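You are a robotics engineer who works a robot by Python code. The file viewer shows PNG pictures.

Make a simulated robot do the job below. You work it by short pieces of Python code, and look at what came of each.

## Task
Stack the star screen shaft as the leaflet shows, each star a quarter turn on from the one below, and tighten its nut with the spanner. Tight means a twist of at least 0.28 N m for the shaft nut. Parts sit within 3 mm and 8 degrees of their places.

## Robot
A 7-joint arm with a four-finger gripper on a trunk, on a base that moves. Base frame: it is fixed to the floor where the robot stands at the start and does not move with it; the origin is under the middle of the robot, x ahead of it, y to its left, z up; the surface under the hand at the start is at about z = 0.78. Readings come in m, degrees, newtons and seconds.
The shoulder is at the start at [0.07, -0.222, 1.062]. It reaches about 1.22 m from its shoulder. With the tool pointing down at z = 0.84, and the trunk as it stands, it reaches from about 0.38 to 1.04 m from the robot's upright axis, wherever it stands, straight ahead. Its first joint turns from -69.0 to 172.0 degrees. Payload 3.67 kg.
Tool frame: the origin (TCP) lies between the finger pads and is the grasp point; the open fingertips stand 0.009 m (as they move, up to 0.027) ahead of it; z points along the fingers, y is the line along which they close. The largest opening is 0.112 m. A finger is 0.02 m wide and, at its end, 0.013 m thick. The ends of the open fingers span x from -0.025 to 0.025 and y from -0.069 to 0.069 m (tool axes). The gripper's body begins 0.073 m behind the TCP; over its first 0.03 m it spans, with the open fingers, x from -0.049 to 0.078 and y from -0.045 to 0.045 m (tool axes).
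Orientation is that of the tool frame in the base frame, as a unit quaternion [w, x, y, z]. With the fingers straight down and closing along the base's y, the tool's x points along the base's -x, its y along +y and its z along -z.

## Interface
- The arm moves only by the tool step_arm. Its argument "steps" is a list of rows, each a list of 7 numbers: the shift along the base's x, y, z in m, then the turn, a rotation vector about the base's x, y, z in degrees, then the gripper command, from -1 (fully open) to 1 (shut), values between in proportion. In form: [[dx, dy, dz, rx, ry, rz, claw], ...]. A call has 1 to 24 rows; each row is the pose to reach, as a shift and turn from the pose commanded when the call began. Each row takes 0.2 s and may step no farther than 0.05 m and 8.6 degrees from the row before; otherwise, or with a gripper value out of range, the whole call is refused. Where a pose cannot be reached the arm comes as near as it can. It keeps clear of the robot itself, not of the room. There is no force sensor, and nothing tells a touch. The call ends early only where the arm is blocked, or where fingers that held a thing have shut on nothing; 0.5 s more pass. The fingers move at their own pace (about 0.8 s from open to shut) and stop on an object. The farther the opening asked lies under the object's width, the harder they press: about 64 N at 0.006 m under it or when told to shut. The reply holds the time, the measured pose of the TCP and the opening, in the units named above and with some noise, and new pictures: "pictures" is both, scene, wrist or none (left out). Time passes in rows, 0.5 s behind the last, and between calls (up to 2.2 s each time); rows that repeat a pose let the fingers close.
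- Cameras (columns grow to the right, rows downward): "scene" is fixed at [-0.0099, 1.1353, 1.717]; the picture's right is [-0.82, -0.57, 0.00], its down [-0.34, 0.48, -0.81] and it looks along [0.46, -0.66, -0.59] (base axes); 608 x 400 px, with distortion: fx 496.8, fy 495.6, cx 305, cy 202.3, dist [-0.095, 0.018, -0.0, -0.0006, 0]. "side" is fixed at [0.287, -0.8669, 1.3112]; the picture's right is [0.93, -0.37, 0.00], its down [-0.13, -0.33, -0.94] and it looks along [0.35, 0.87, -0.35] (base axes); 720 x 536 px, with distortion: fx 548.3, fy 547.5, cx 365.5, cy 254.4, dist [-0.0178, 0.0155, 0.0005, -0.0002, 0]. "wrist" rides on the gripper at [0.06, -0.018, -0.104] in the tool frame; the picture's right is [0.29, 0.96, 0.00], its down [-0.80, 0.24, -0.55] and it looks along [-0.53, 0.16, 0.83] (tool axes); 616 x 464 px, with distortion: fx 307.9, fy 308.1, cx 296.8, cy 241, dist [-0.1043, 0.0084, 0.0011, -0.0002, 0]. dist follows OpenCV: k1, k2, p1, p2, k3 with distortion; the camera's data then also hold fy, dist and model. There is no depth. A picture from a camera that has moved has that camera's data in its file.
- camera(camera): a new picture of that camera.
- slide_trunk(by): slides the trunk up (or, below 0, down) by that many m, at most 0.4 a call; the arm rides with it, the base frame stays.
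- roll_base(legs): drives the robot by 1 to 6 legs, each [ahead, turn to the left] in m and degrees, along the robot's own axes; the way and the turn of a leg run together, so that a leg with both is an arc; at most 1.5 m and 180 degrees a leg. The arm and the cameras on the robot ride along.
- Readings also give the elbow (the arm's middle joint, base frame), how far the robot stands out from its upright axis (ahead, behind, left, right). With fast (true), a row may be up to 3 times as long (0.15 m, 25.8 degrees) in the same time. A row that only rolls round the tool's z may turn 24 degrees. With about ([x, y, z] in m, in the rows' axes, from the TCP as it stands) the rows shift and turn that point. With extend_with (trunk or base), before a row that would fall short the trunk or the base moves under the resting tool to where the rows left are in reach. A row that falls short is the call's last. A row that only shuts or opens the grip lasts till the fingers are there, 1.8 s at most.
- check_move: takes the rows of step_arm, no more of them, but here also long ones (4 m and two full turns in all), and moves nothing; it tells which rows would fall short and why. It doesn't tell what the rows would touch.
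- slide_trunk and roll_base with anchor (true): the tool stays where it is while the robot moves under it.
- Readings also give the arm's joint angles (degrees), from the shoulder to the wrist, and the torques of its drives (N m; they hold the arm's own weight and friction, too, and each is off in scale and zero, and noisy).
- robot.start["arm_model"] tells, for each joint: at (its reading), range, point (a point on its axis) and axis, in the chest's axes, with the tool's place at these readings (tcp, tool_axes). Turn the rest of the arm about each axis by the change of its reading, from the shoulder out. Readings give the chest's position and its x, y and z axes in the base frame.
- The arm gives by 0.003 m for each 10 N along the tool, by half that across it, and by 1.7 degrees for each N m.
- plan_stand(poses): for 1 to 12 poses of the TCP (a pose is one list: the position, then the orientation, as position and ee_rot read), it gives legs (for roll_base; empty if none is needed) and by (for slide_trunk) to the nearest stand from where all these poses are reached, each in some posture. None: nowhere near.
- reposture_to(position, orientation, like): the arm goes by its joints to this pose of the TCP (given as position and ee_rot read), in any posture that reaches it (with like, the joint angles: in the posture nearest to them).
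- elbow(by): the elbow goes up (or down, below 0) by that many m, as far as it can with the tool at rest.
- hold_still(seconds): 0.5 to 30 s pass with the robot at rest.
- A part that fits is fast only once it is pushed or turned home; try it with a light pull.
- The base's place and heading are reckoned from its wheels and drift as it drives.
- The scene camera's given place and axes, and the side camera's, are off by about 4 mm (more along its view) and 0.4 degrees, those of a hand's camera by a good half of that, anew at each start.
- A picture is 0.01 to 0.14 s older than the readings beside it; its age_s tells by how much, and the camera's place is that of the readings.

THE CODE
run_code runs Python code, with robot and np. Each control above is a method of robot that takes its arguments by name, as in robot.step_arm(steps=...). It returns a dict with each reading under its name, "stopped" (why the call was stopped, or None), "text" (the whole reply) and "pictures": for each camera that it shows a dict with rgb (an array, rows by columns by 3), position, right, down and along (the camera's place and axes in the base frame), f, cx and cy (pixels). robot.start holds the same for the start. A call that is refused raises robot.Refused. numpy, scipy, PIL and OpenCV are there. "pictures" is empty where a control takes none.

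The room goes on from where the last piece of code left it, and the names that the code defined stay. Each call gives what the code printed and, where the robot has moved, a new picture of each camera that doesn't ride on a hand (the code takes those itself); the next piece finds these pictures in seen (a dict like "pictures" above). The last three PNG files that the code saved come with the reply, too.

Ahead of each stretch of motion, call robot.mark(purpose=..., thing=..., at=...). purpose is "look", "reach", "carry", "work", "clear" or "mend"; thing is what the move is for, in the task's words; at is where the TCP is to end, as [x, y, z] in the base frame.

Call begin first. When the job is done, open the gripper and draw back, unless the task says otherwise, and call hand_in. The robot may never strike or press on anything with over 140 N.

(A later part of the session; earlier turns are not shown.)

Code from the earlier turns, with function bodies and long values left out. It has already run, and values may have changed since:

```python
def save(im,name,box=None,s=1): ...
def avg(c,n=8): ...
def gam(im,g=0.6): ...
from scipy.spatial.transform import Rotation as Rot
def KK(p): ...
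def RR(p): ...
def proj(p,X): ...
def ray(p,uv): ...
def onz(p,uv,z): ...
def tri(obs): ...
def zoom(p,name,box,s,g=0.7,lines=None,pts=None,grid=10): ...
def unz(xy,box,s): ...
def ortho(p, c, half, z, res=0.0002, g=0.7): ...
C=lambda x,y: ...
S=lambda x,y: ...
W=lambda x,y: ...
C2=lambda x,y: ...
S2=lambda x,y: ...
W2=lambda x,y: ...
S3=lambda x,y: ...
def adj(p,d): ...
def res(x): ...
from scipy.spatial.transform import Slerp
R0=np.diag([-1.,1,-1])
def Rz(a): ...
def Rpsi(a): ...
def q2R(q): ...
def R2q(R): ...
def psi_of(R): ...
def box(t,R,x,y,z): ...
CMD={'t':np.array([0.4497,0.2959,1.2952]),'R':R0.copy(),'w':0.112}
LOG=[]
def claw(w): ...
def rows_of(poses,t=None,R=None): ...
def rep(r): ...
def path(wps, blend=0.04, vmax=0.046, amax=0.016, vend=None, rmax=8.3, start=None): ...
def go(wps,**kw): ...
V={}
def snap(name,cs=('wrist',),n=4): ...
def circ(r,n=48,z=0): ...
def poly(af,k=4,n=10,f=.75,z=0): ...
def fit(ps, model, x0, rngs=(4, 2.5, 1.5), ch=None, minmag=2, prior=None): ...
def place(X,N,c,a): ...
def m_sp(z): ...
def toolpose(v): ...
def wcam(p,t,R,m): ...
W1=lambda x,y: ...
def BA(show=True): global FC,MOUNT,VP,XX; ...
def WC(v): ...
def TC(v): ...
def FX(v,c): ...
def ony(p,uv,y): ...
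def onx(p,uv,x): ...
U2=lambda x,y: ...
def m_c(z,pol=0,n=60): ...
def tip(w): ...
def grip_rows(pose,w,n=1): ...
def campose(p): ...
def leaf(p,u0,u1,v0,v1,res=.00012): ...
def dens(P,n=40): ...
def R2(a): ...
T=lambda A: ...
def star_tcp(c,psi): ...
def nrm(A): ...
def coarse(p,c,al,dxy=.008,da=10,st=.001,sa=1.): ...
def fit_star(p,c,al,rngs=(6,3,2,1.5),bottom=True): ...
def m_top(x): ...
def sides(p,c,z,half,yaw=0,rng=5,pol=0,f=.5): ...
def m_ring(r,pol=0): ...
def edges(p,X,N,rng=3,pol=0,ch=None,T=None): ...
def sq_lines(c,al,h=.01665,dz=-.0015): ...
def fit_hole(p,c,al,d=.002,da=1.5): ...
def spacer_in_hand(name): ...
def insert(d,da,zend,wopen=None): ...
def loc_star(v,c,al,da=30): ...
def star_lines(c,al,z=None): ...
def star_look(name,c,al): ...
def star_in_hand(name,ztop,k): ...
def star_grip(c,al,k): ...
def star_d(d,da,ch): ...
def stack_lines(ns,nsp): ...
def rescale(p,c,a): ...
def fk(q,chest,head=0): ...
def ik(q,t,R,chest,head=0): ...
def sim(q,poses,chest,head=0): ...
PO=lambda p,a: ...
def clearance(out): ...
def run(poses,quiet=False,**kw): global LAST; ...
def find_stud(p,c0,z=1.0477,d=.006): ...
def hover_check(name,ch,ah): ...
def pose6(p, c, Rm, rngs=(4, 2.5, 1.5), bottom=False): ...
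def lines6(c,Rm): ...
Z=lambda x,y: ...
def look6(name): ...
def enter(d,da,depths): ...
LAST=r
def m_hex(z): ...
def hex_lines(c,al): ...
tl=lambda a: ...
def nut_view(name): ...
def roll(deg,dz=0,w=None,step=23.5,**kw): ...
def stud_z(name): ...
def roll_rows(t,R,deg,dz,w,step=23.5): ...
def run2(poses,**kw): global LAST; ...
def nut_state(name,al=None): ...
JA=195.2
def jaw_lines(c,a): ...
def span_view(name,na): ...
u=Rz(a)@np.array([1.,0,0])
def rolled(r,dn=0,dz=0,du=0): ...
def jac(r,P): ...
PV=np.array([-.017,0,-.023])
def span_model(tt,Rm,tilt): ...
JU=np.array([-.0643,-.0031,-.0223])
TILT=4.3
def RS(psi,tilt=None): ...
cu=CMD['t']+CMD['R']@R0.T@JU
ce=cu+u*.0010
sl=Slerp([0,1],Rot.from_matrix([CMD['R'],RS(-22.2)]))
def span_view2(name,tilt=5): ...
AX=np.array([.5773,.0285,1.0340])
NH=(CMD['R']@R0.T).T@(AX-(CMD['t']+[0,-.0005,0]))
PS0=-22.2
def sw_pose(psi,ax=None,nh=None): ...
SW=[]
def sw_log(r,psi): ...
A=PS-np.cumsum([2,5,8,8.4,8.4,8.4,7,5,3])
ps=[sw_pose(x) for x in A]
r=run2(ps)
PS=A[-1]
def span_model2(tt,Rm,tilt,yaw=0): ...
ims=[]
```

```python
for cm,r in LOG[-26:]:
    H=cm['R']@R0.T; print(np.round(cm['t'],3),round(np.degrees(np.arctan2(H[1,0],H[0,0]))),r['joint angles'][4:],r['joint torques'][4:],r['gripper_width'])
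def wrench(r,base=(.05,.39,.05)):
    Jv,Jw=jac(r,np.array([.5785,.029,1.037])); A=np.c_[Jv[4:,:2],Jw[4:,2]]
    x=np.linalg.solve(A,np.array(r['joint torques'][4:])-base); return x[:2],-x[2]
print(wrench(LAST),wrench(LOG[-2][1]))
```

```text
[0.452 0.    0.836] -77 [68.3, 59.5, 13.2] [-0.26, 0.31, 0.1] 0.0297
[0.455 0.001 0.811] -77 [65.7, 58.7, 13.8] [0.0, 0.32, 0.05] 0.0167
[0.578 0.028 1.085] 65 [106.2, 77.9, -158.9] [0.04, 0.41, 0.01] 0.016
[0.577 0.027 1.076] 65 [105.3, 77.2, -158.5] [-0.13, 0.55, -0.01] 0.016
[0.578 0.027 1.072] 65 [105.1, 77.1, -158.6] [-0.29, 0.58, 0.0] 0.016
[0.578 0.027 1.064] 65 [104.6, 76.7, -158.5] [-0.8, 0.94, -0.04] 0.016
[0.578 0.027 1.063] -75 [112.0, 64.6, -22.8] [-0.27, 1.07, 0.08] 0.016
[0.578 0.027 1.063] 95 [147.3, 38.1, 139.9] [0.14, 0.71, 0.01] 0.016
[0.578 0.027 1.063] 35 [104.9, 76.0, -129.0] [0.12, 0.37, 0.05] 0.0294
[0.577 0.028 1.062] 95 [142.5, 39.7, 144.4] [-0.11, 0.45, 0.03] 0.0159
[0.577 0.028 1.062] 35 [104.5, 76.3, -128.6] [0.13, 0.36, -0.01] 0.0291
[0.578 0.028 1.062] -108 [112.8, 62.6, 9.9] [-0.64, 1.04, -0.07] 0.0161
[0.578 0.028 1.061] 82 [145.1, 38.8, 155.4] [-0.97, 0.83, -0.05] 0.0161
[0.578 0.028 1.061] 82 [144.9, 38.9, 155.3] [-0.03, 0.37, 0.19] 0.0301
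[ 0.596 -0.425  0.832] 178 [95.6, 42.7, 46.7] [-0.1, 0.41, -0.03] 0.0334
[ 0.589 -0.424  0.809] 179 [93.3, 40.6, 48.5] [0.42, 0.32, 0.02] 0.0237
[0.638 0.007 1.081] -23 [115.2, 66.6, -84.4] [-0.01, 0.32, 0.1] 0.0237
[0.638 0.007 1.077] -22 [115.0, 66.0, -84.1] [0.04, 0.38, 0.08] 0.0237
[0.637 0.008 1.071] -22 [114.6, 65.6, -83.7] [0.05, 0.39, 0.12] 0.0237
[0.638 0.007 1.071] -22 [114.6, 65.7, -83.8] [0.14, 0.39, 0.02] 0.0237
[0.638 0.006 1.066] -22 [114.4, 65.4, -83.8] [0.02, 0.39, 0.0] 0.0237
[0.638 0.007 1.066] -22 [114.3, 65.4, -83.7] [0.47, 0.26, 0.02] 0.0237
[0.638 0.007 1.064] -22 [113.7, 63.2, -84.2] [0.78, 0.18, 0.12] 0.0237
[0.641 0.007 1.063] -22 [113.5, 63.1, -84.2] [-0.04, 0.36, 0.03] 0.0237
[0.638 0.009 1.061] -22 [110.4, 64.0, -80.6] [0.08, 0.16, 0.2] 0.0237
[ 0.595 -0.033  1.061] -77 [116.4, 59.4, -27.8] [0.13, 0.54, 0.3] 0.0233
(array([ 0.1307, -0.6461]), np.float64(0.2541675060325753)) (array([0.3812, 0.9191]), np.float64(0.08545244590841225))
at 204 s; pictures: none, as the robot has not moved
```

```python
def turn(steps,lim):
    global PS
    for d in steps:
        r=run2([sw_pose(PS-d)]); PS-=d; sw_log(r,PS); F,T=wrench(r); print('   F hand',R2(-PS)@F,'twist %.2f'%T)
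        if T>lim or np.linalg.norm(F)>10: break
robot.mark(purpose='work',thing='shaft nut, turned with the spanner',at=[float(x) for x in sw_pose(PS-53)[0]])
turn([5,8,8,8,8,8,8],.5)
span_view2('79')
```

```text
t=204.1 pos [0.591, -0.0338, 1.0597] err mm [ 1.   0.6 -1.1] psi -82.70 rerr [ 0.32  0.05 -0.3 ] w 0.0233 stop None
   q [133.2, 22.4, 48.0, 120.6, 116.9, 58.5, -22.6] tau [54.59, 2.17, 14.49, -4.24, 0.62, 0.9, -0.25] chest [0.0001, 0.0001, 1.2232] elbow [0.4443, -0.3963, 1.5417]
   psi -82.4  err hand mm [-0.5  1.1 -1.1] yaw lag -0.30 j7 -0.25
   F hand [ 0.5747 -4.1245] twist -0.03
t=204.6 pos [0.5832, -0.0355, 1.059] err mm [ 2.1  0.1 -1.7] psi -90.97 rerr [ 0.25  0.29 -0.58] w 0.0233 stop None
   q [134.2, 21.9, 47.0, 121.4, 118.4, 57.6, -14.9] tau [53.51, 2.01, 13.95, -4.06, 0.39, 0.5, -0.06] chest [0.0001, 0.0001, 1.2232] elbow [0.4375, -0.3917, 1.5499]
   psi -90.4  err hand mm [-0.1  2.1 -1.7] yaw lag -0.58 j7 -0.06
   F hand [-0.0809 -2.0303] twist 0.02
t=205.2 pos [0.573, -0.0348, 1.0584] err mm [ 0.9  0.7 -2.3] psi -98.44 rerr [ 0.23 -0.17 -0.03] w 0.0233 stop None
   q [135.4, 21.2, 46.0, 122.3, 119.5, 56.5, -7.5] tau [53.11, 1.57, 13.75, -5.72, 0.23, 0.6, 0.19] chest [0.0004, 0.0001, 1.2232] elbow [0.4322, -0.3872, 1.5586]
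   psi -98.4  err hand mm [-0.8  0.7 -2.3] yaw lag -0.03 j7 0.19
   F hand [ 0.7933 -0.5755] twist 0.18
t=205.7 pos [0.5641, -0.0329, 1.0585] err mm [ 0.8  1.2 -2.1] psi -106.51 rerr [ 0.25 -0.25 -0.11] w 0.0233 stop None
   q [136.5, 20.4, 45.1, 123.2, 120.9, 55.0, 0.3] tau [52.41, 3.19, 13.69, -6.68, 0.29, 0.5, 0.1] chest [-0.0001, 0.0003, 1.2232] elbow [0.4305, -0.3776, 1.5657]
   psi -106.4  err hand mm [-1.4  0.4 -2.1] yaw lag -0.11 j7 0.1
   F hand [ 0.4582 -1.0505] twist 0.12
t=206.3 pos [0.5552, -0.03, 1.06] err mm [ 0.5  1.6 -0.6] psi -114.69 rerr [ 0.41  0.05 -0.3 ] w 0.0233 stop None
   q [138.1, 19.3, 44.0, 123.8, 123.6, 53.5, 7.1] tau [53.05, 1.9, 12.78, -5.54, 0.2, 0.5, 0.24] chest [0.0001, -0.0004, 1.2226] elbow [0.4215, -0.369, 1.5776]
   psi -114.4  err hand mm [-1.6 -0.2 -0.6] yaw lag -0.30 j7 0.24
   F hand [ 0.4742 -0.08  ] twist 0.20
t=206.9 pos [0.5491, -0.0268, 1.0589] err mm [ 2.5  1.1 -1.7] psi -122.20 rerr [0.31 0.19 0.19] w 0.0233 stop None
   q [139.0, 18.1, 43.3, 124.3, 125.3, 52.2, 14.2] tau [54.02, 3.46, 12.71, -6.99, 0.06, 0.45, 0.35] chest [-0.0, -0.0007, 1.2226] elbow [0.4205, -0.3588, 1.5835]
   psi -122.4  err hand mm [-2.2  1.6 -1.7] yaw lag 0.19 j7 0.35
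   F hand [0.0189 1.0266] twist 0.23
t=207.7 pos [0.5409, -0.0224, 1.059] err mm [ 1.9  0.6 -1.5] psi -130.56 rerr [ 0.22 -0.29 -0.16] w 0.0233 stop None
   q [140.2, 16.8, 42.5, 125.0, 127.0, 50.4, 21.9] tau [52.61, 3.88, 13.55, -6.78, 0.54, 0.39, -0.41] chest [-0.0002, -0.0007, 1.2226] elbow [0.4127, -0.3492, 1.5964]
   psi -130.4  err hand mm [-1.7  1.  -1.5] yaw lag -0.16 j7 -0.41
   F hand [ 1.5604 -4.0121] twist -0.19
err [ 0.0009  0.0002 -0.0015] rerr [ 0.1812 -0.1832 -0.1025] jaw underside [0.5782 0.0268 1.0323] 64.7 stud [0.579  0.0297 0.0051] (63, 0.09) along/across [0.003  0.0005]
at 208 s; pictures: scene, side, w.png, s.png
```

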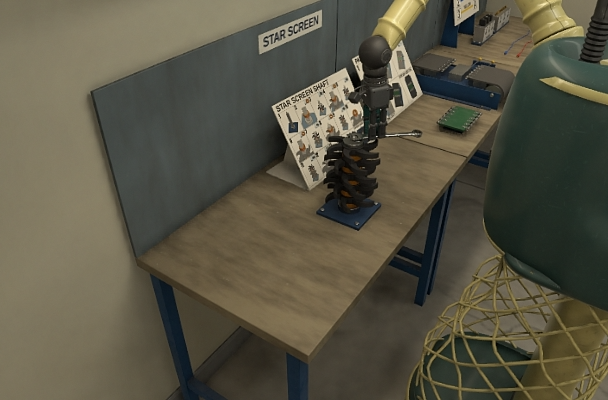

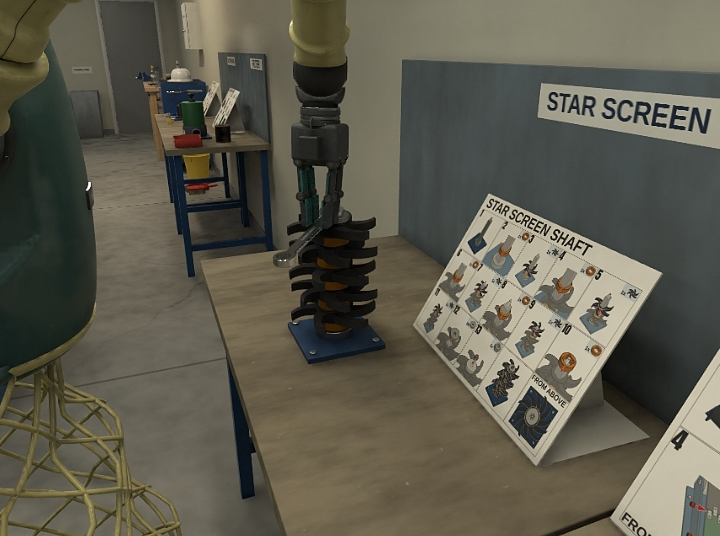

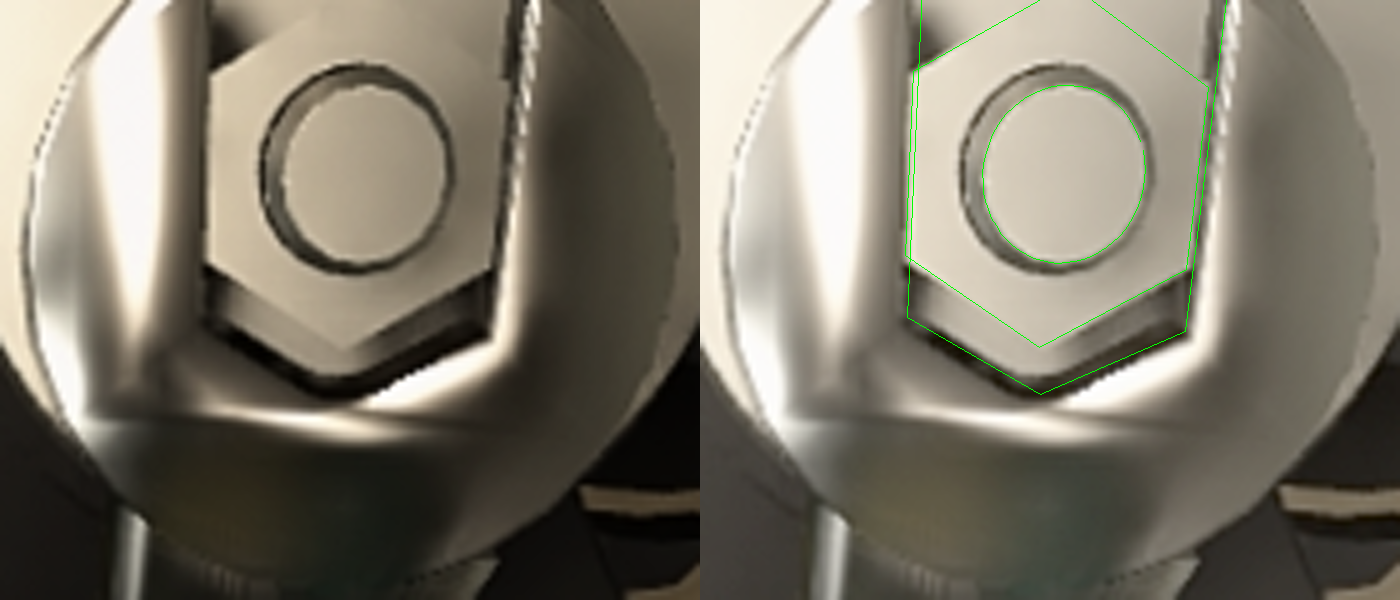

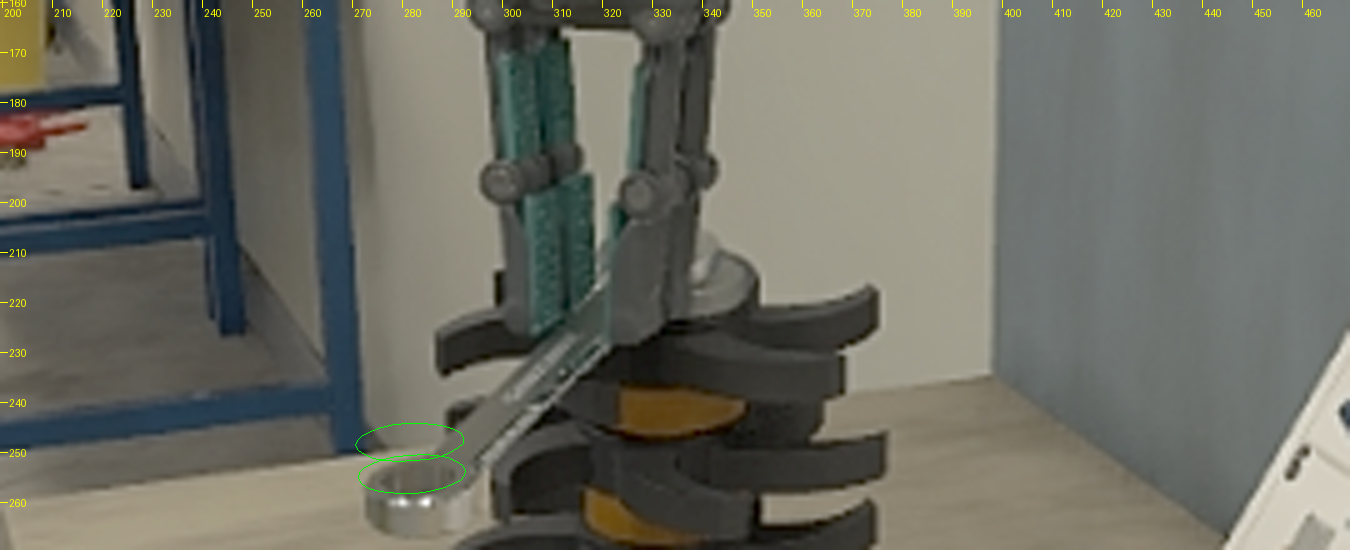

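```python
def tilt_view(k,ti,yaw=0):
    tt,Rm=toolpose(V[k]); L=span_model2(tt,Rm,ti,yaw); ims=[]
    for cam,s,(W,Hh) in (('side',7,(200,70)),('scene',10,(140,60))):
        p=FX(V[k],cam); m=proj(p,np.vstack(L)).mean(0).astype(int); bx=(m[0]-W//2,m[1]-Hh//2,m[0]+W//2,m[1]+Hh//2)
        ims.append(np.array(zoom(p,None,bx,s,g=.6,lines=L)))
    save(np.vstack(ims),'s.png')
tilt_view('79',10.5,.5)
```

```text
at 208 s; pictures: s.png
```

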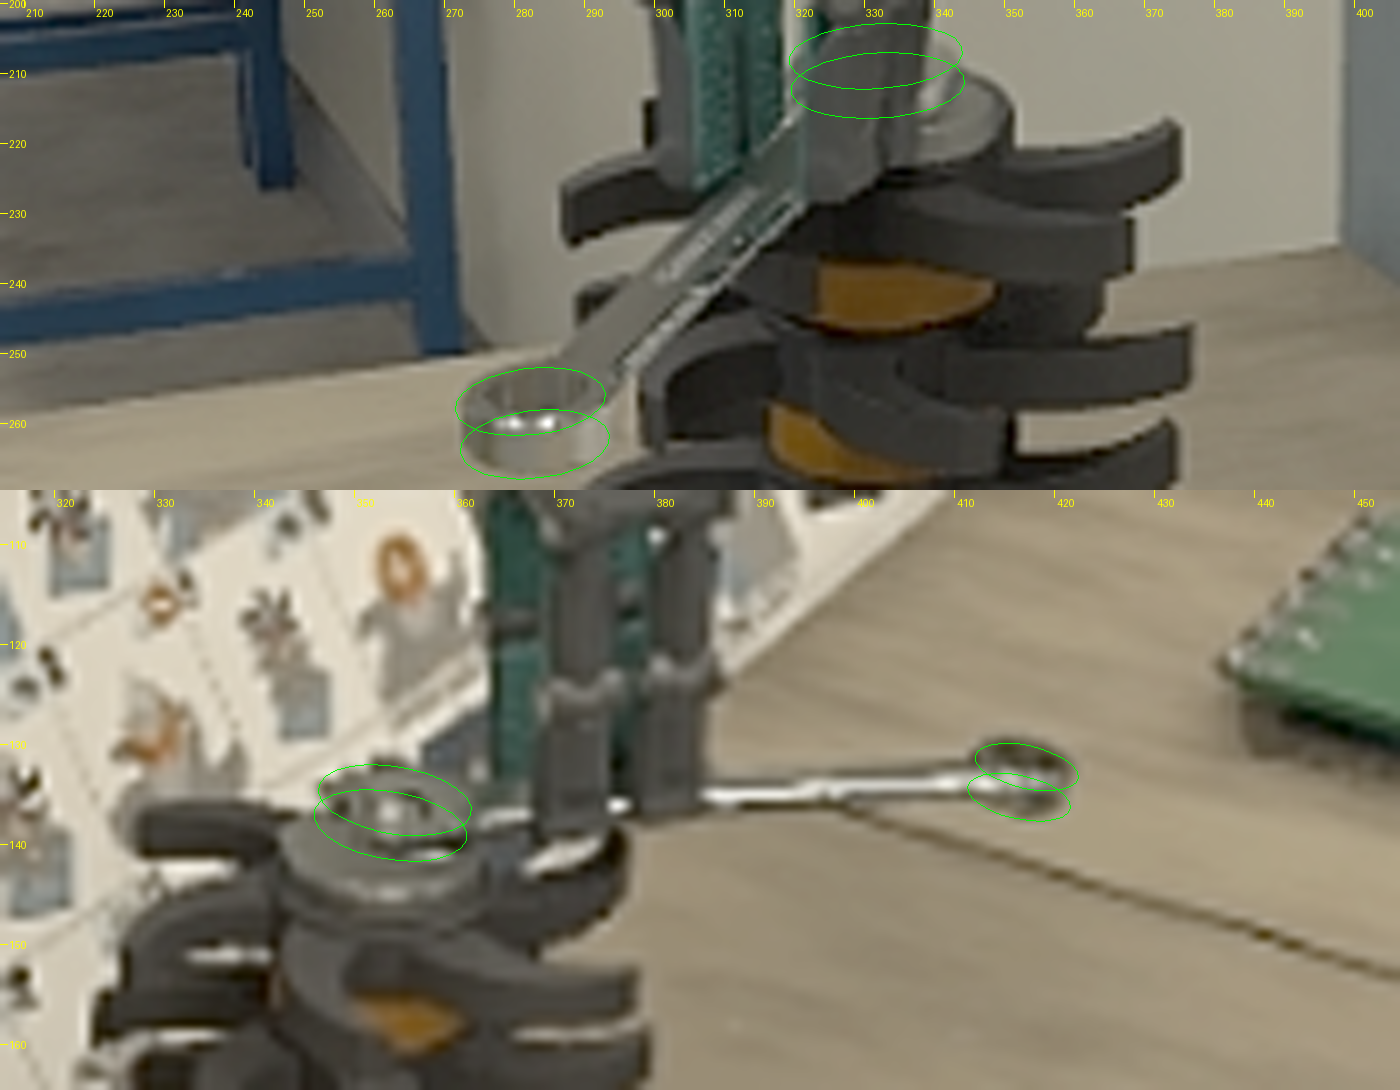

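```python
NH=NH+[0.0004,0,.0043]; c_now=CMD['t']+CMD['R']@R0.T@NH; AX=c_now-[0,0,(PS-PS0)/360*.00175]; print(AX,NH,np.abs(sw_pose(PS)[0]-CMD['t']).max())
GOAL=dict(TILT=9.5,AX=np.array([.5780,.0293,1.0378]),NH=np.array([-.0657,-.0044,NH[2]]))
def turn(chunks,lim,k=.35):
    global PS,TILT,AX,NH
    for ch in chunks:
        ps=[]
        for d in ch:
            PS-=d; TILT+=k*(GOAL['TILT']-TILT); AX=AX+k*(GOAL['AX']-AX); NH=NH+k*(GOAL['NH']-NH); ps.append(sw_pose(PS))
        r=run2(ps); sw_log(r,PS); F,T=wrench(r); print('   F hand',R2(-PS)@F,'twist %.2f'%T)
        if T>lim or np.linalg.norm(F)>10: break
robot.mark(purpose='work',thing='shaft nut, turned with the spanner',at=[float(x) for x in sw_pose(PS-44)[0]])
turn([(5.5,5.5)]*4,.45)
span_view2('80'); tilt_view('80',10.5,.5)
```

```text
[0.5773 0.0284 1.0383] [-0.0655 -0.0042 -0.0179] 0.0
t=208.6 pos [0.5327, -0.013, 1.0599] err mm [ 1.4  0.6 -3.6] psi -141.13 rerr [0.2  0.19 0.25] w 0.0233 stop None
   q [140.5, 14.5, 42.4, 123.6, 132.4, 52.0, 29.5] tau [50.85, 4.58, 11.03, -7.17, 0.0, 0.59, 0.23] chest [-0.0001, -0.0006, 1.2226] elbow [0.4159, -0.3305, 1.5977]
   psi -141.4  err hand mm [-1.5  0.4 -3.6] yaw lag 0.25 j7 0.23
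   F hand [0.2981 1.22  ] twist 0.10
t=209.4 pos [0.5257, -0.003, 1.0623] err mm [ 1.   0.6 -2.4] psi -152.62 rerr [-0.02 -0.08 -0.22] w 0.0233 stop None
   q [141.7, 12.4, 41.5, 123.2, 137.2, 50.9, 38.1] tau [51.35, 6.97, 10.53, -6.92, 0.52, 0.51, -0.11] chest [0.0, 0.0001, 1.2222] elbow [0.4104, -0.3125, 1.6091]
   psi -152.4  err hand mm [-1.1 -0.1 -2.4] yaw lag -0.22 j7 -0.11
   F hand [ 2.2343 -2.1517] twist -0.01
t=210.3 pos [0.5213, 0.0083, 1.062] err mm [ 1.5  1.  -3.2] psi -163.40 rerr [ 0.56 -0.33 -0.03] w 0.0233 stop None
   q [142.4, 11.1, 40.9, 123.0, 141.0, 48.8, 46.2] tau [50.72, 5.08, 10.41, -6.5, 0.56, 0.47, 0.05] chest [0.0004, -0.0009, 1.2222] elbow [0.4049, -0.3005, 1.613]
   psi -163.4  err hand mm [-1.8 -0.5 -3.2] yaw lag -0.03 j7 0.05
   F hand [ 2.2317 -1.6662] twist 0.12
t=211.0 pos [0.5174, 0.019, 1.0637] err mm [ 0.6  0.1 -1.7] psi -174.60 rerr [ 0.22 -0.14 -0.21] w 0.0233 stop None
   q [142.9, 9.9, 40.7, 122.7, 144.2, 47.4, 55.4] tau [51.6, 6.49, 12.26, -7.28, 0.69, 0.34, -0.2] chest [0.0004, -0.0011, 1.2223] elbow [0.4019, -0.289, 1.6181]
   psi -174.4  err hand mm [-0.6 -0.1 -1.7] yaw lag -0.21 j7 -0.2
   F hand [ 3.5672 -2.8574] twist -0.05
err [ 0.0005 -0.0006 -0.0014] rerr [ 0.1603 -0.1189 -0.2118] jaw underside [0.5766 0.0271 1.0317] 20.61 stud [0.5788 0.028  0.005 ] (62, 0.1) along/across [0.0024 0.0001]
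at 211 s; pictures: scene, side, w.png, s.png
```

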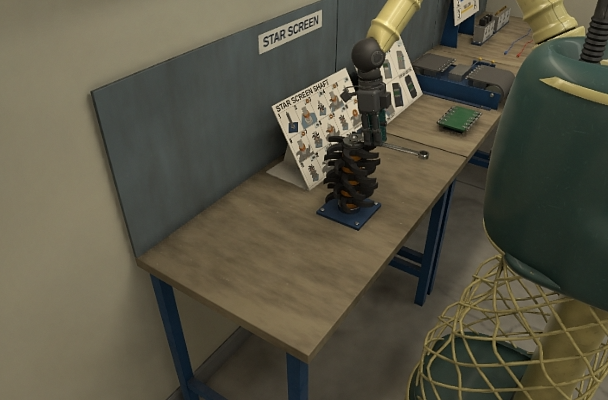

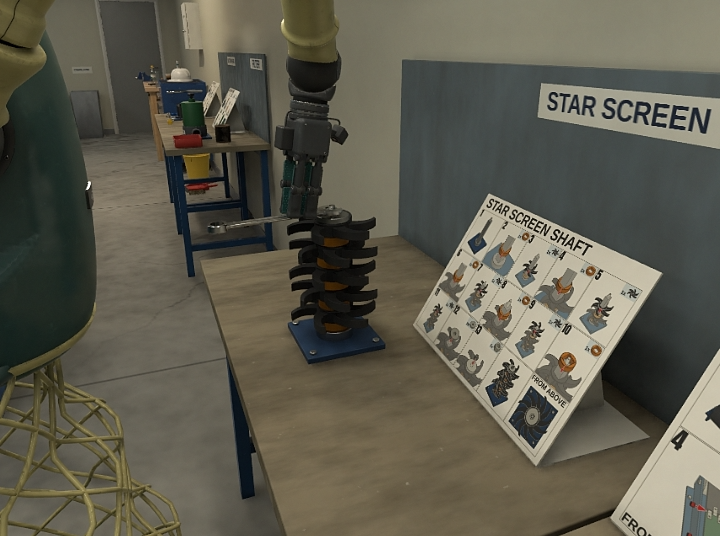

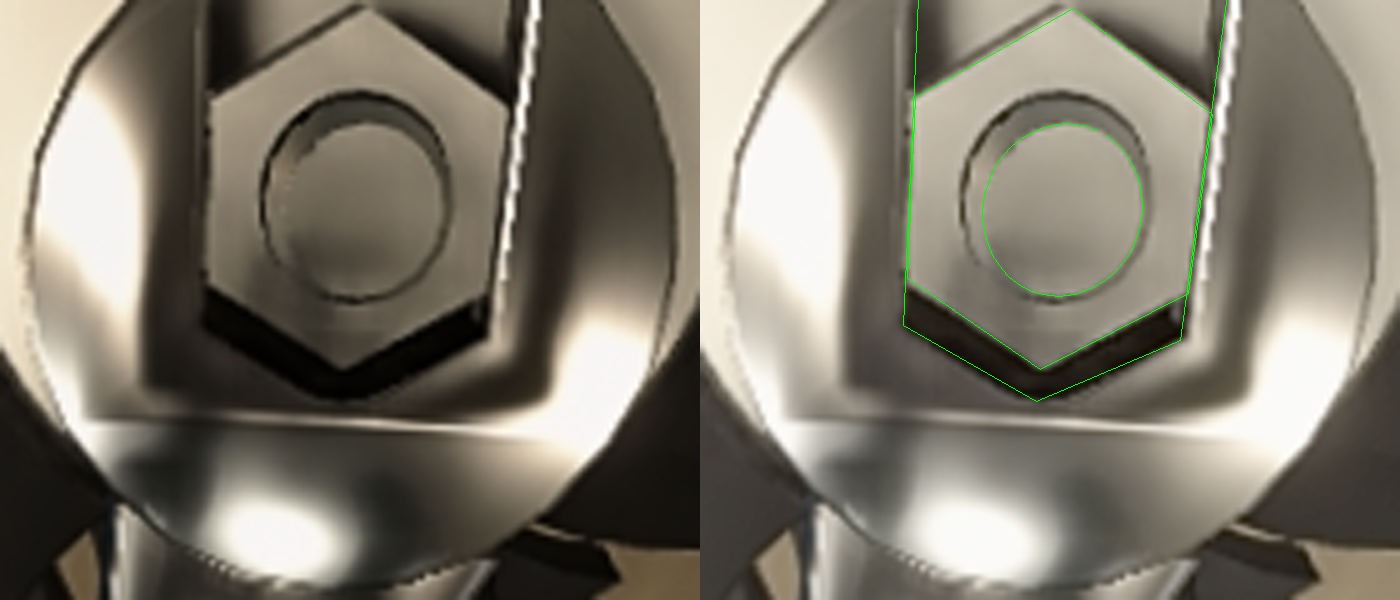

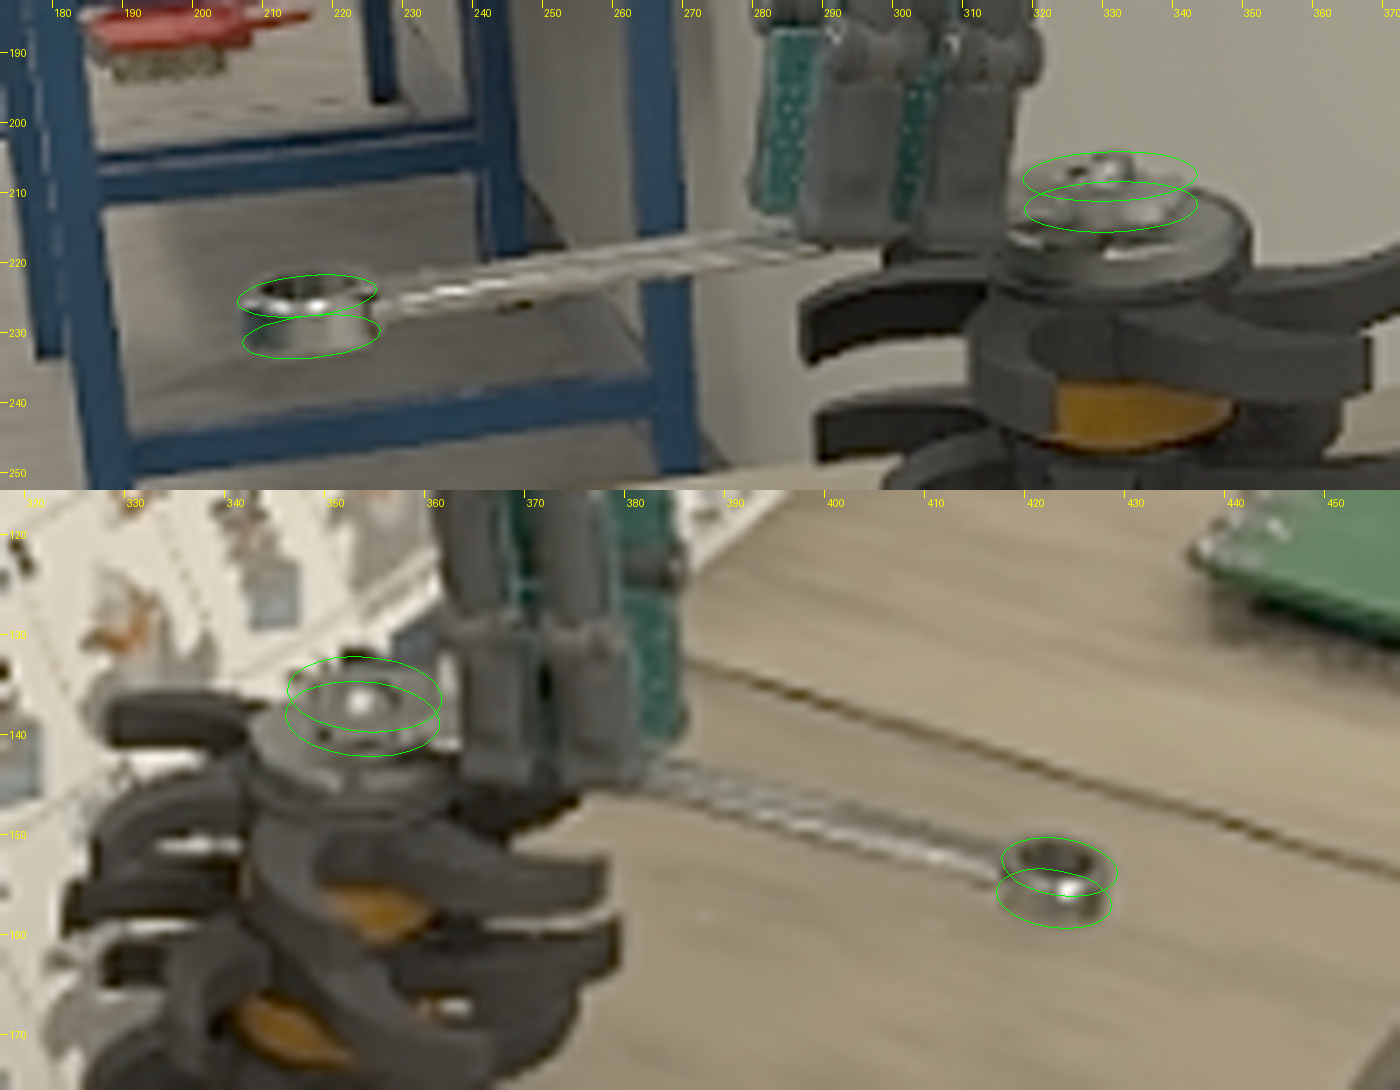

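```python
GOAL.update(AX=np.array([.5778,.0287,1.0378]),NH=np.array([-.0657,-.0046,NH[2]]))
print(robot.check_move(steps=rows_of([sw_pose(PS-8*i) for i in range(1,17)]))['text'])
robot.mark(purpose='work',thing='shaft nut, turned with the spanner',at=[float(x) for x in sw_pose(PS-44)[0]])
turn([(5.5,5.5)]*4,.42)
span_view2('81'); tilt_view('81',10.5,.5)
```

```text
every row is in reach
t=211.9 pos [0.5158, 0.0313, 1.0647] err mm [-0.   1.  -0.7] psi 174.48 rerr [-0.01 -0.25 -0.12] w 0.0233 stop None
   q [142.4, 10.1, 41.7, 122.6, 144.5, 46.4, 66.7] tau [50.31, 7.22, 11.23, -7.99, 0.5, 0.01, -0.28] chest [0.0001, -0.0005, 1.2224] elbow [0.4057, -0.2874, 1.6162]
   psi -185.4  err hand mm [ 0.1 -1.  -0.7] yaw lag -0.12 j7 -0.28
   F hand [ 2.8752 -3.1027] twist -0.12
t=212.6 pos [0.5173, 0.0438, 1.0631] err mm [ 0.1  1.9 -2.3] psi 163.15 rerr [-0.25 -0.04 -0.43] w 0.0233 stop None
   q [141.8, 9.9, 42.5, 122.2, 144.8, 45.3, 78.4] tau [51.36, 6.92, 12.74, -7.42, 0.55, -0.09, -0.36] chest [0.0, -0.0004, 1.2223] elbow [0.4089, -0.2853, 1.6147]
   psi -196.4  err hand mm [ 0.4 -1.9 -2.3] yaw lag -0.43 j7 -0.36
   F hand [ 4.0141 -3.0924] twist -0.19
t=213.4 pos [0.5208, 0.0528, 1.0647] err mm [ 0.  -0.3 -0.7] psi 152.60 rerr [-0.13 -0.24 -0.  ] w 0.0233 stop None
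   q [141.3, 9.9, 43.1, 121.9, 144.2, 43.6, 89.5] tau [52.14, 8.28, 10.19, -7.61, 0.28, 0.13, -0.02] chest [-0.0006, -0.0002, 1.2242] elbow [0.4117, -0.2882, 1.6134]
   psi -207.4  err hand mm [-0.2  0.3 -0.7] yaw lag -0.00 j7 -0.02
   F hand [ 1.6395 -1.0978] twist 0.01
t=214.2 pos [0.5272, 0.0656, 1.0652] err mm [ 0.7  2.1 -0.1] psi 141.57 rerr [-0.18 -0.08 -0.03] w 0.0233 stop None
   q [140.8, 9.7, 43.4, 121.1, 144.5, 42.4, 100.3] tau [52.69, 8.26, 11.06, -7.56, 0.22, 0.02, -0.12] chest [-0.0005, -0.0004, 1.2238] elbow [0.4125, -0.2844, 1.6047]
   psi -218.4  err hand mm [ 0.7 -2.1 -0.1] yaw lag -0.03 j7 -0.12
   F hand [ 2.0183 -1.2615] twist -0.08
err [ 0.0008  0.0007 -0.0003] rerr [-0.101  -0.0909 -0.055 ] jaw underside [0.5761 0.0295 1.0325] 336.74 stud [0.5784 0.0288 0.005 ] (59, 0.11) along/across [0.0024 0.0003]
at 214 s; pictures: scene, side, w.png, s.png
```

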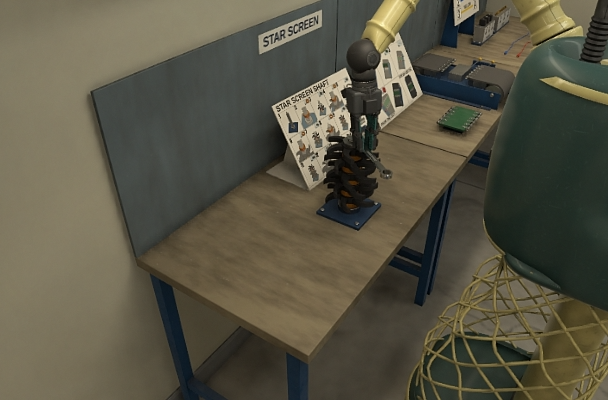

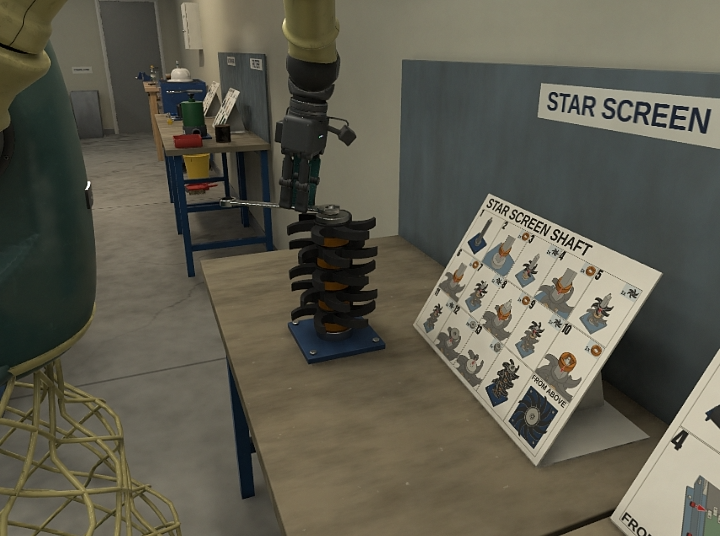

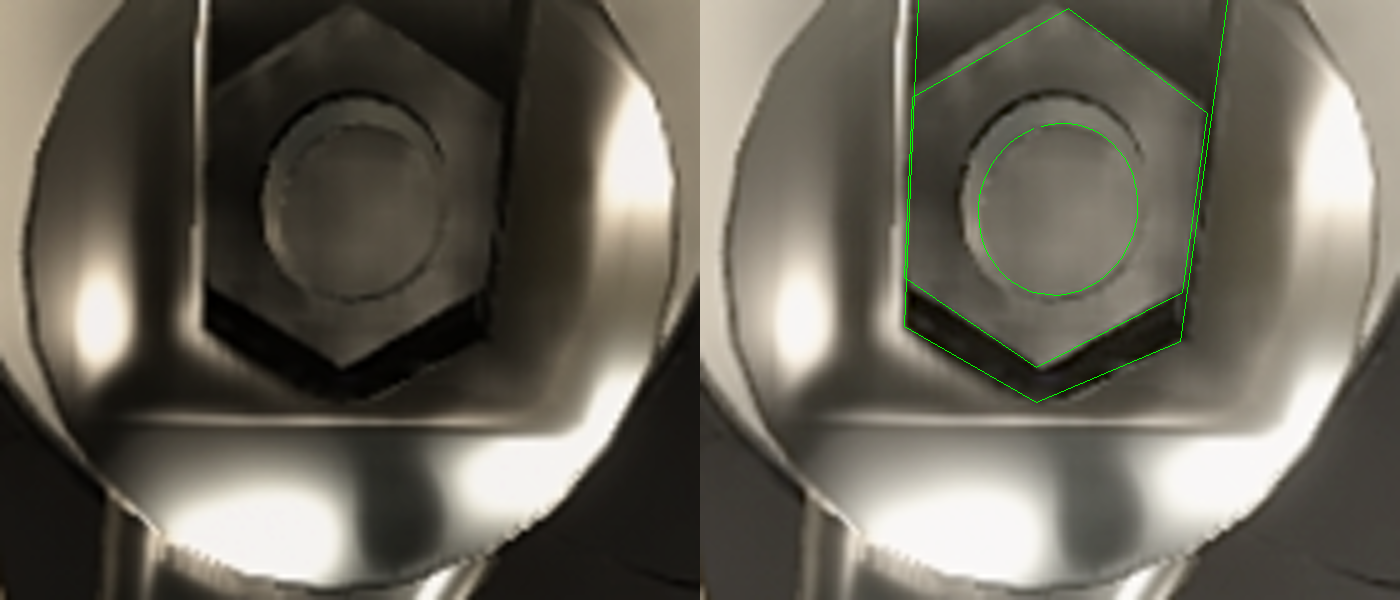

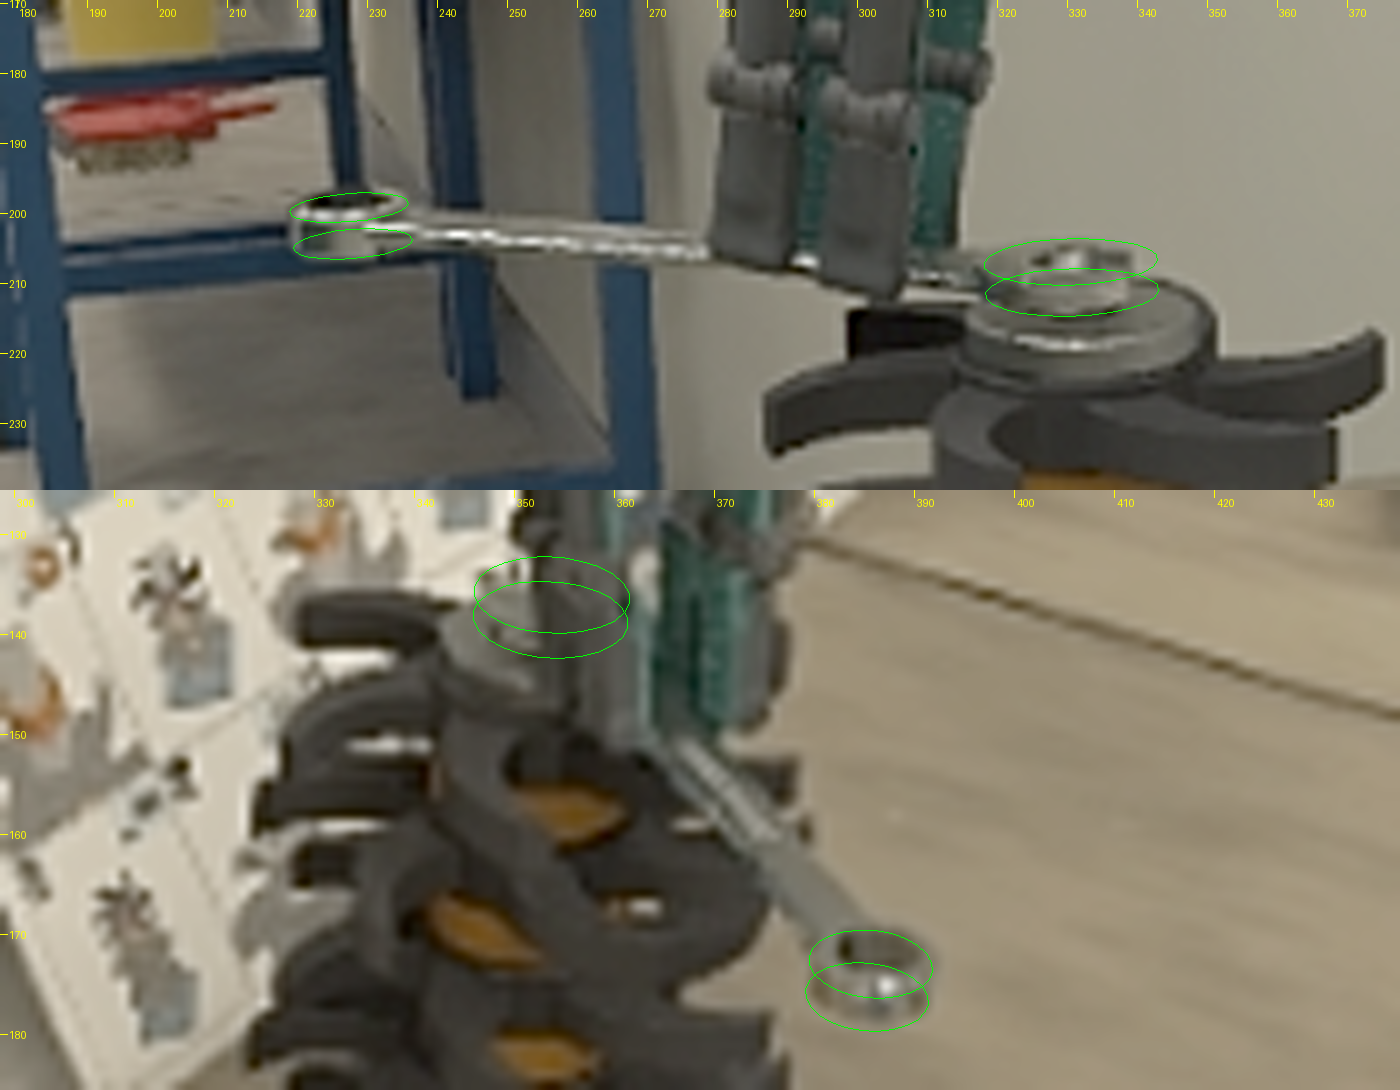

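```python
GOAL.update(NH=np.array([-.0657,-.0049,NH[2]]),AX=np.array([.5777,.0287,1.0375]))
robot.mark(purpose='work',thing='shaft nut, turned with the spanner',at=[float(x) for x in sw_pose(PS-55)[0]])
turn([(5.5,5.5)]*5,.35)
span_view2('82'); tilt_view('82',10.5,.5)
```

```text
t=214.9 pos [0.5347, 0.0737, 1.0642] err mm [ 0.8  1.1 -0.9] psi 130.52 rerr [-0.16 -0.45 -0.1 ] w 0.0233 stop None
   q [140.8, 9.2, 43.4, 120.6, 143.7, 40.4, 111.7] tau [51.39, 8.15, 11.56, -7.7, 0.31, -0.04, -0.07] chest [0.0002, -0.0006, 1.2235] elbow [0.4177, -0.2832, 1.6083]
   psi -229.4  err hand mm [ 0.3 -1.4 -0.9] yaw lag -0.10 j7 -0.07
   F hand [ 2.6858 -0.8767] twist -0.05
t=215.7 pos [0.5446, 0.0818, 1.0649] err mm [ 1.6  1.7 -0.1] psi 119.93 rerr [-0.06 -0.45  0.3 ] w 0.0233 stop None
   q [140.8, 8.7, 43.4, 120.1, 142.9, 38.7, 122.9] tau [52.81, 8.14, 10.96, -7.59, 0.07, 0.17, 0.04] chest [0.0002, -0.0009, 1.224] elbow [0.4201, -0.2797, 1.6059]
   psi -240.4  err hand mm [ 0.7 -2.3 -0.1] yaw lag 0.30 j7 0.04
   F hand [ 0.6373 -0.6441] twist 0.04
t=216.5 pos [0.5547, 0.0865, 1.0649] err mm [1.3 0.7 0. ] psi 108.95 rerr [ 0.04 -0.51  0.31] w 0.0233 stop None
   q [140.8, 8.1, 43.0, 119.4, 142.4, 37.2, 134.0] tau [53.62, 10.18, 10.09, -8.07, 0.12, 0.09, -0.06] chest [-0.0007, 0.0006, 1.2225] elbow [0.4182, -0.271, 1.6087]
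   psi -251.4  err hand mm [ 0.3 -1.5  0. ] yaw lag 0.31 j7 -0.06
   F hand [ 1.6129 -0.2071] twist -0.09
t=217.4 pos [0.5653, 0.0897, 1.0638] err mm [ 0.6  0.3 -1. ] psi 97.97 rerr [-0.06 -0.18  0.36] w 0.0233 stop None
   q [142.5, 5.7, 40.9, 118.6, 145.6, 34.7, 142.0] tau [51.49, 8.82, 8.98, -7.68, 0.73, 0.56, 0.19] chest [0.0003, 0.0008, 1.2232] elbow [0.4065, -0.2484, 1.6206]
   psi -262.4  err hand mm [ 0.3 -0.7 -1. ] yaw lag 0.36 j7 0.19
   F hand [1.9239 3.6518] twist -0.10
t=218.2 pos [0.5777, 0.0919, 1.0639] err mm [ 1.2  1.2 -0.9] psi 86.99 rerr [-0.09 -0.07  0.39] w 0.0233 stop None
   q [144.0, 3.5, 38.6, 118.0, 148.8, 32.4, 149.6] tau [52.09, 10.56, 8.89, -5.19, 0.87, 0.46, 0.39] chest [0.0002, 0.0008, 1.2232] elbow [0.3981, -0.229, 1.6292]
   psi -273.4  err hand mm [ 1.2 -1.1 -0.9] yaw lag 0.39 j7 0.39
   F hand [1.7835 3.8263] twist 0.10
err [ 0.0009  0.0003 -0.0007] rerr [-0.0447 -0.0733  0.2633] jaw underside [0.5773 0.0312 1.0315] 282.08 stud [0.5784 0.0285 0.005 ] (61, 0.1) along/across [0.0028 0.0005]
at 218 s; pictures: scene, side, w.png, s.png
```

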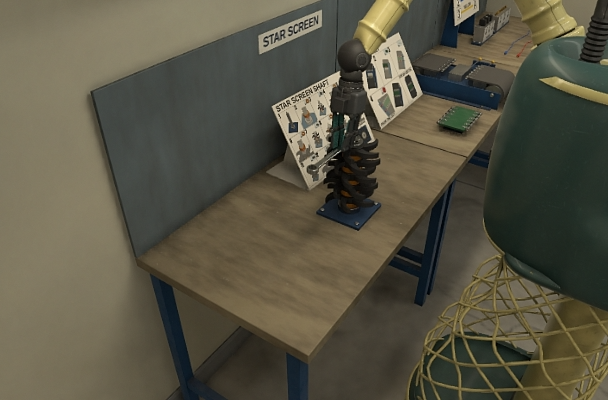

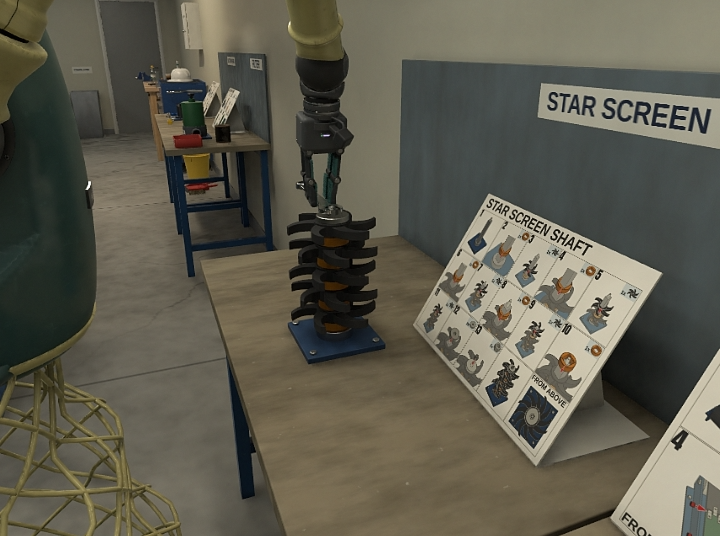

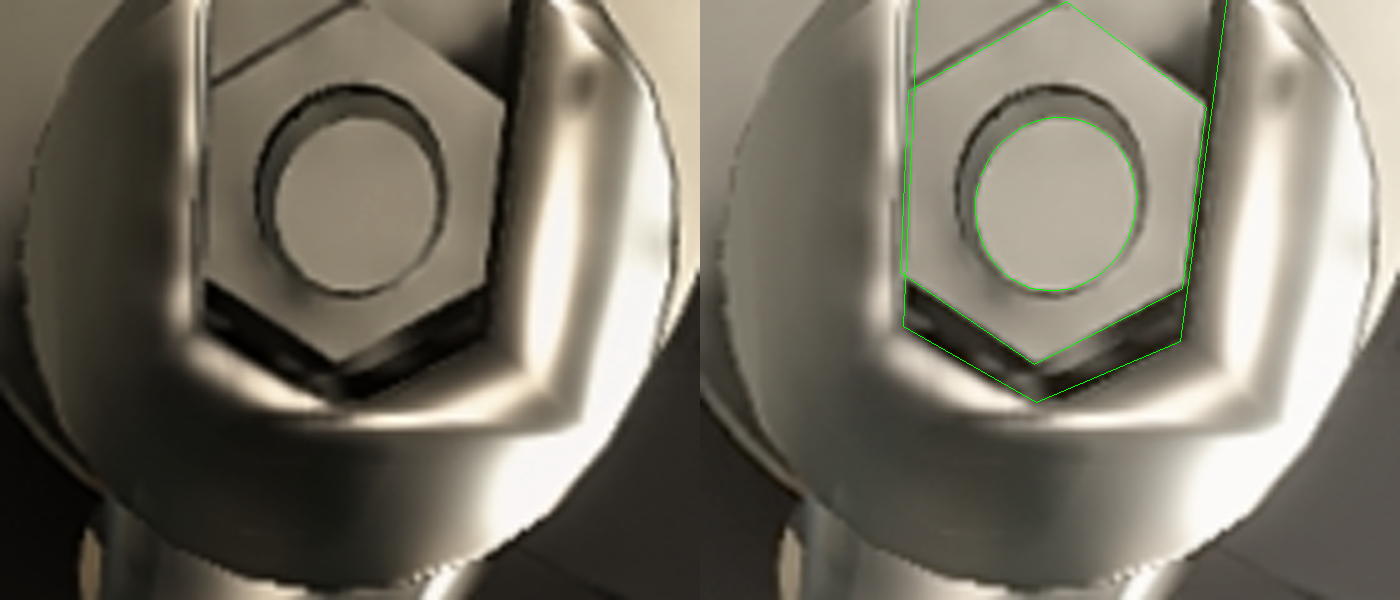

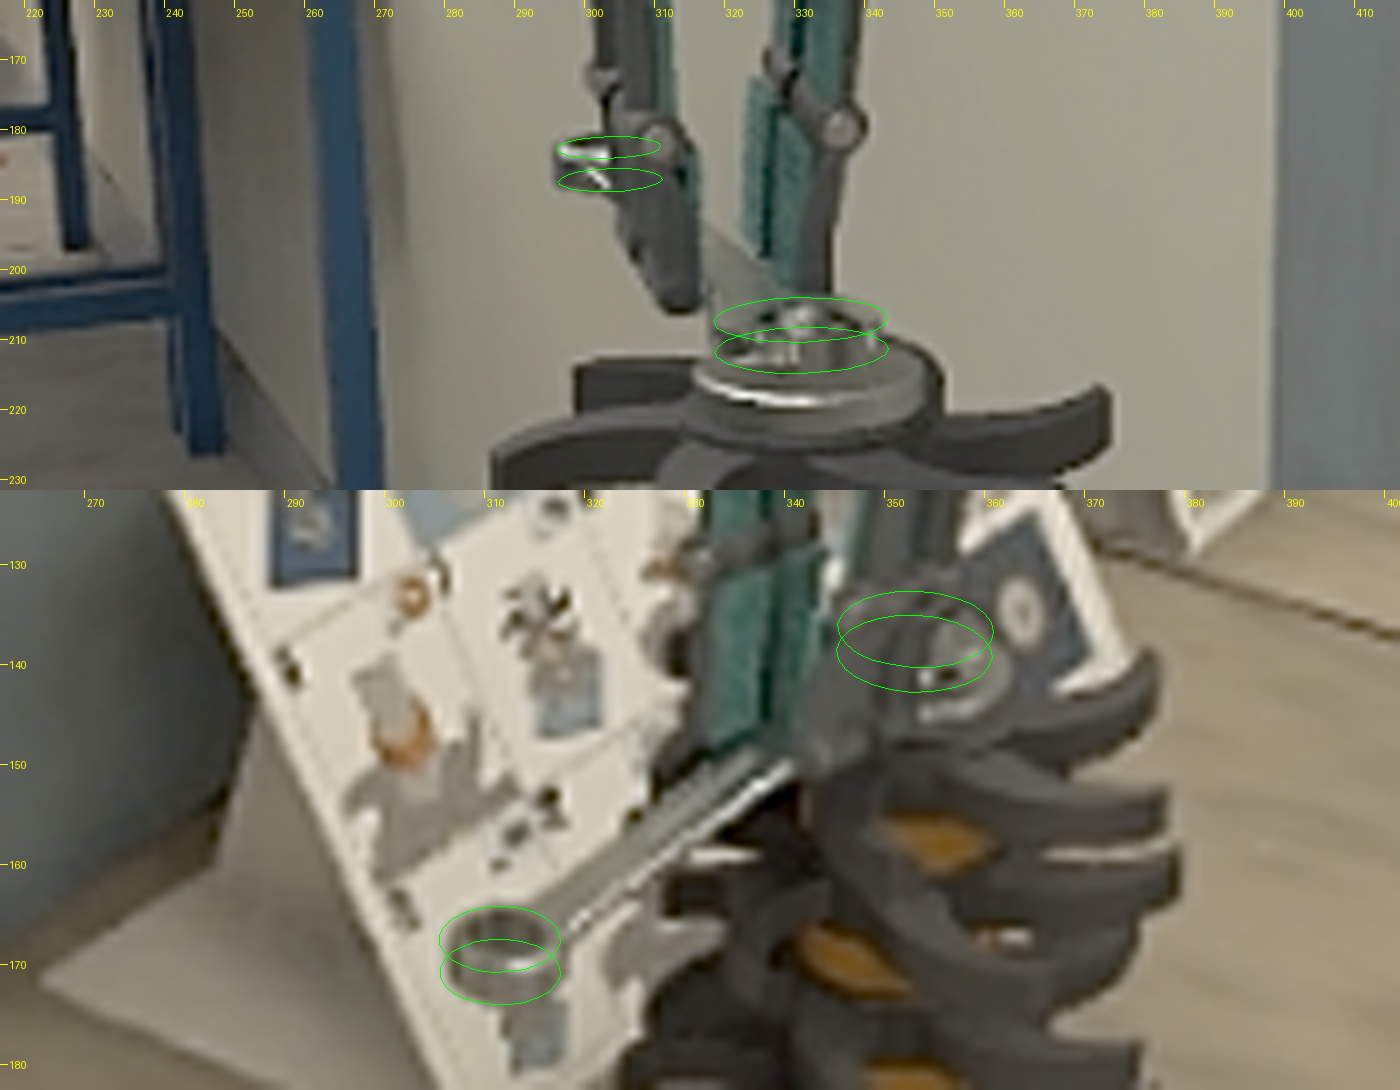

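```python
print(robot.check_move(steps=rows_of([sw_pose(PS-5.5*i) for i in range(1,20)]))['text'])
print(LAST['text'][:1500])
ks=[k for k in V if 'side' in V[k]][-22:]; print(ks)
save(np.hstack([np.array(zoom(FX(V[k],'side'),None,(314,198,350,224),19,g=.8,grid=5)) for k in ('69','82')]),'a.png')
```

```text
would fall short: row 8, 9, 10, 11, 12, 13, 14, 15, 16, 17, 18, 19 (row 8: joint 5, 7 at its end (1 is at the shoulder); short by 0.003 m and 6.0 degrees; another posture of the arm reaches the last pose; with extend_with the robot looks for a place from which the rows are in reach)
clock: 218.2
position: [0.5777, 0.0919, 1.0639]
ee_rot: [0.06, -0.686, 0.723, 0.056]
gripper_width: 0.0233
joint angles: [144.0, 3.5, 38.6, 118.0, 148.8, 32.4, 149.6]
joint torques: [52.09, 10.56, 8.89, -5.19, 0.87, 0.46, 0.39]
elbow: [0.3981, -0.229, 1.6292]
joints allow a turn about the tool's z of: [30.0, -350.0]
trunk travel left (down, up): [-0.671, 0.169]
robot x, y, heading: [-0.0008, 0.0004, -0.2]
stands out: [0.642, 0.28, 0.3, 0.321]
chest position: [0.0002, 0.0008, 1.2232]
chest axes: [[1.0, -0.0015, -0.0004], [0.0015, 1.0, 0.0001], [0.0004, -0.0001, 1.0]]
['61', '62', '63', '64', '65', '66', '67', '68', '69', '70', '71', '72', '73', '74', '75', '76', '77', '78', '79', '80', '81', '82']
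at 218 s; pictures: scene, side, a.png
```

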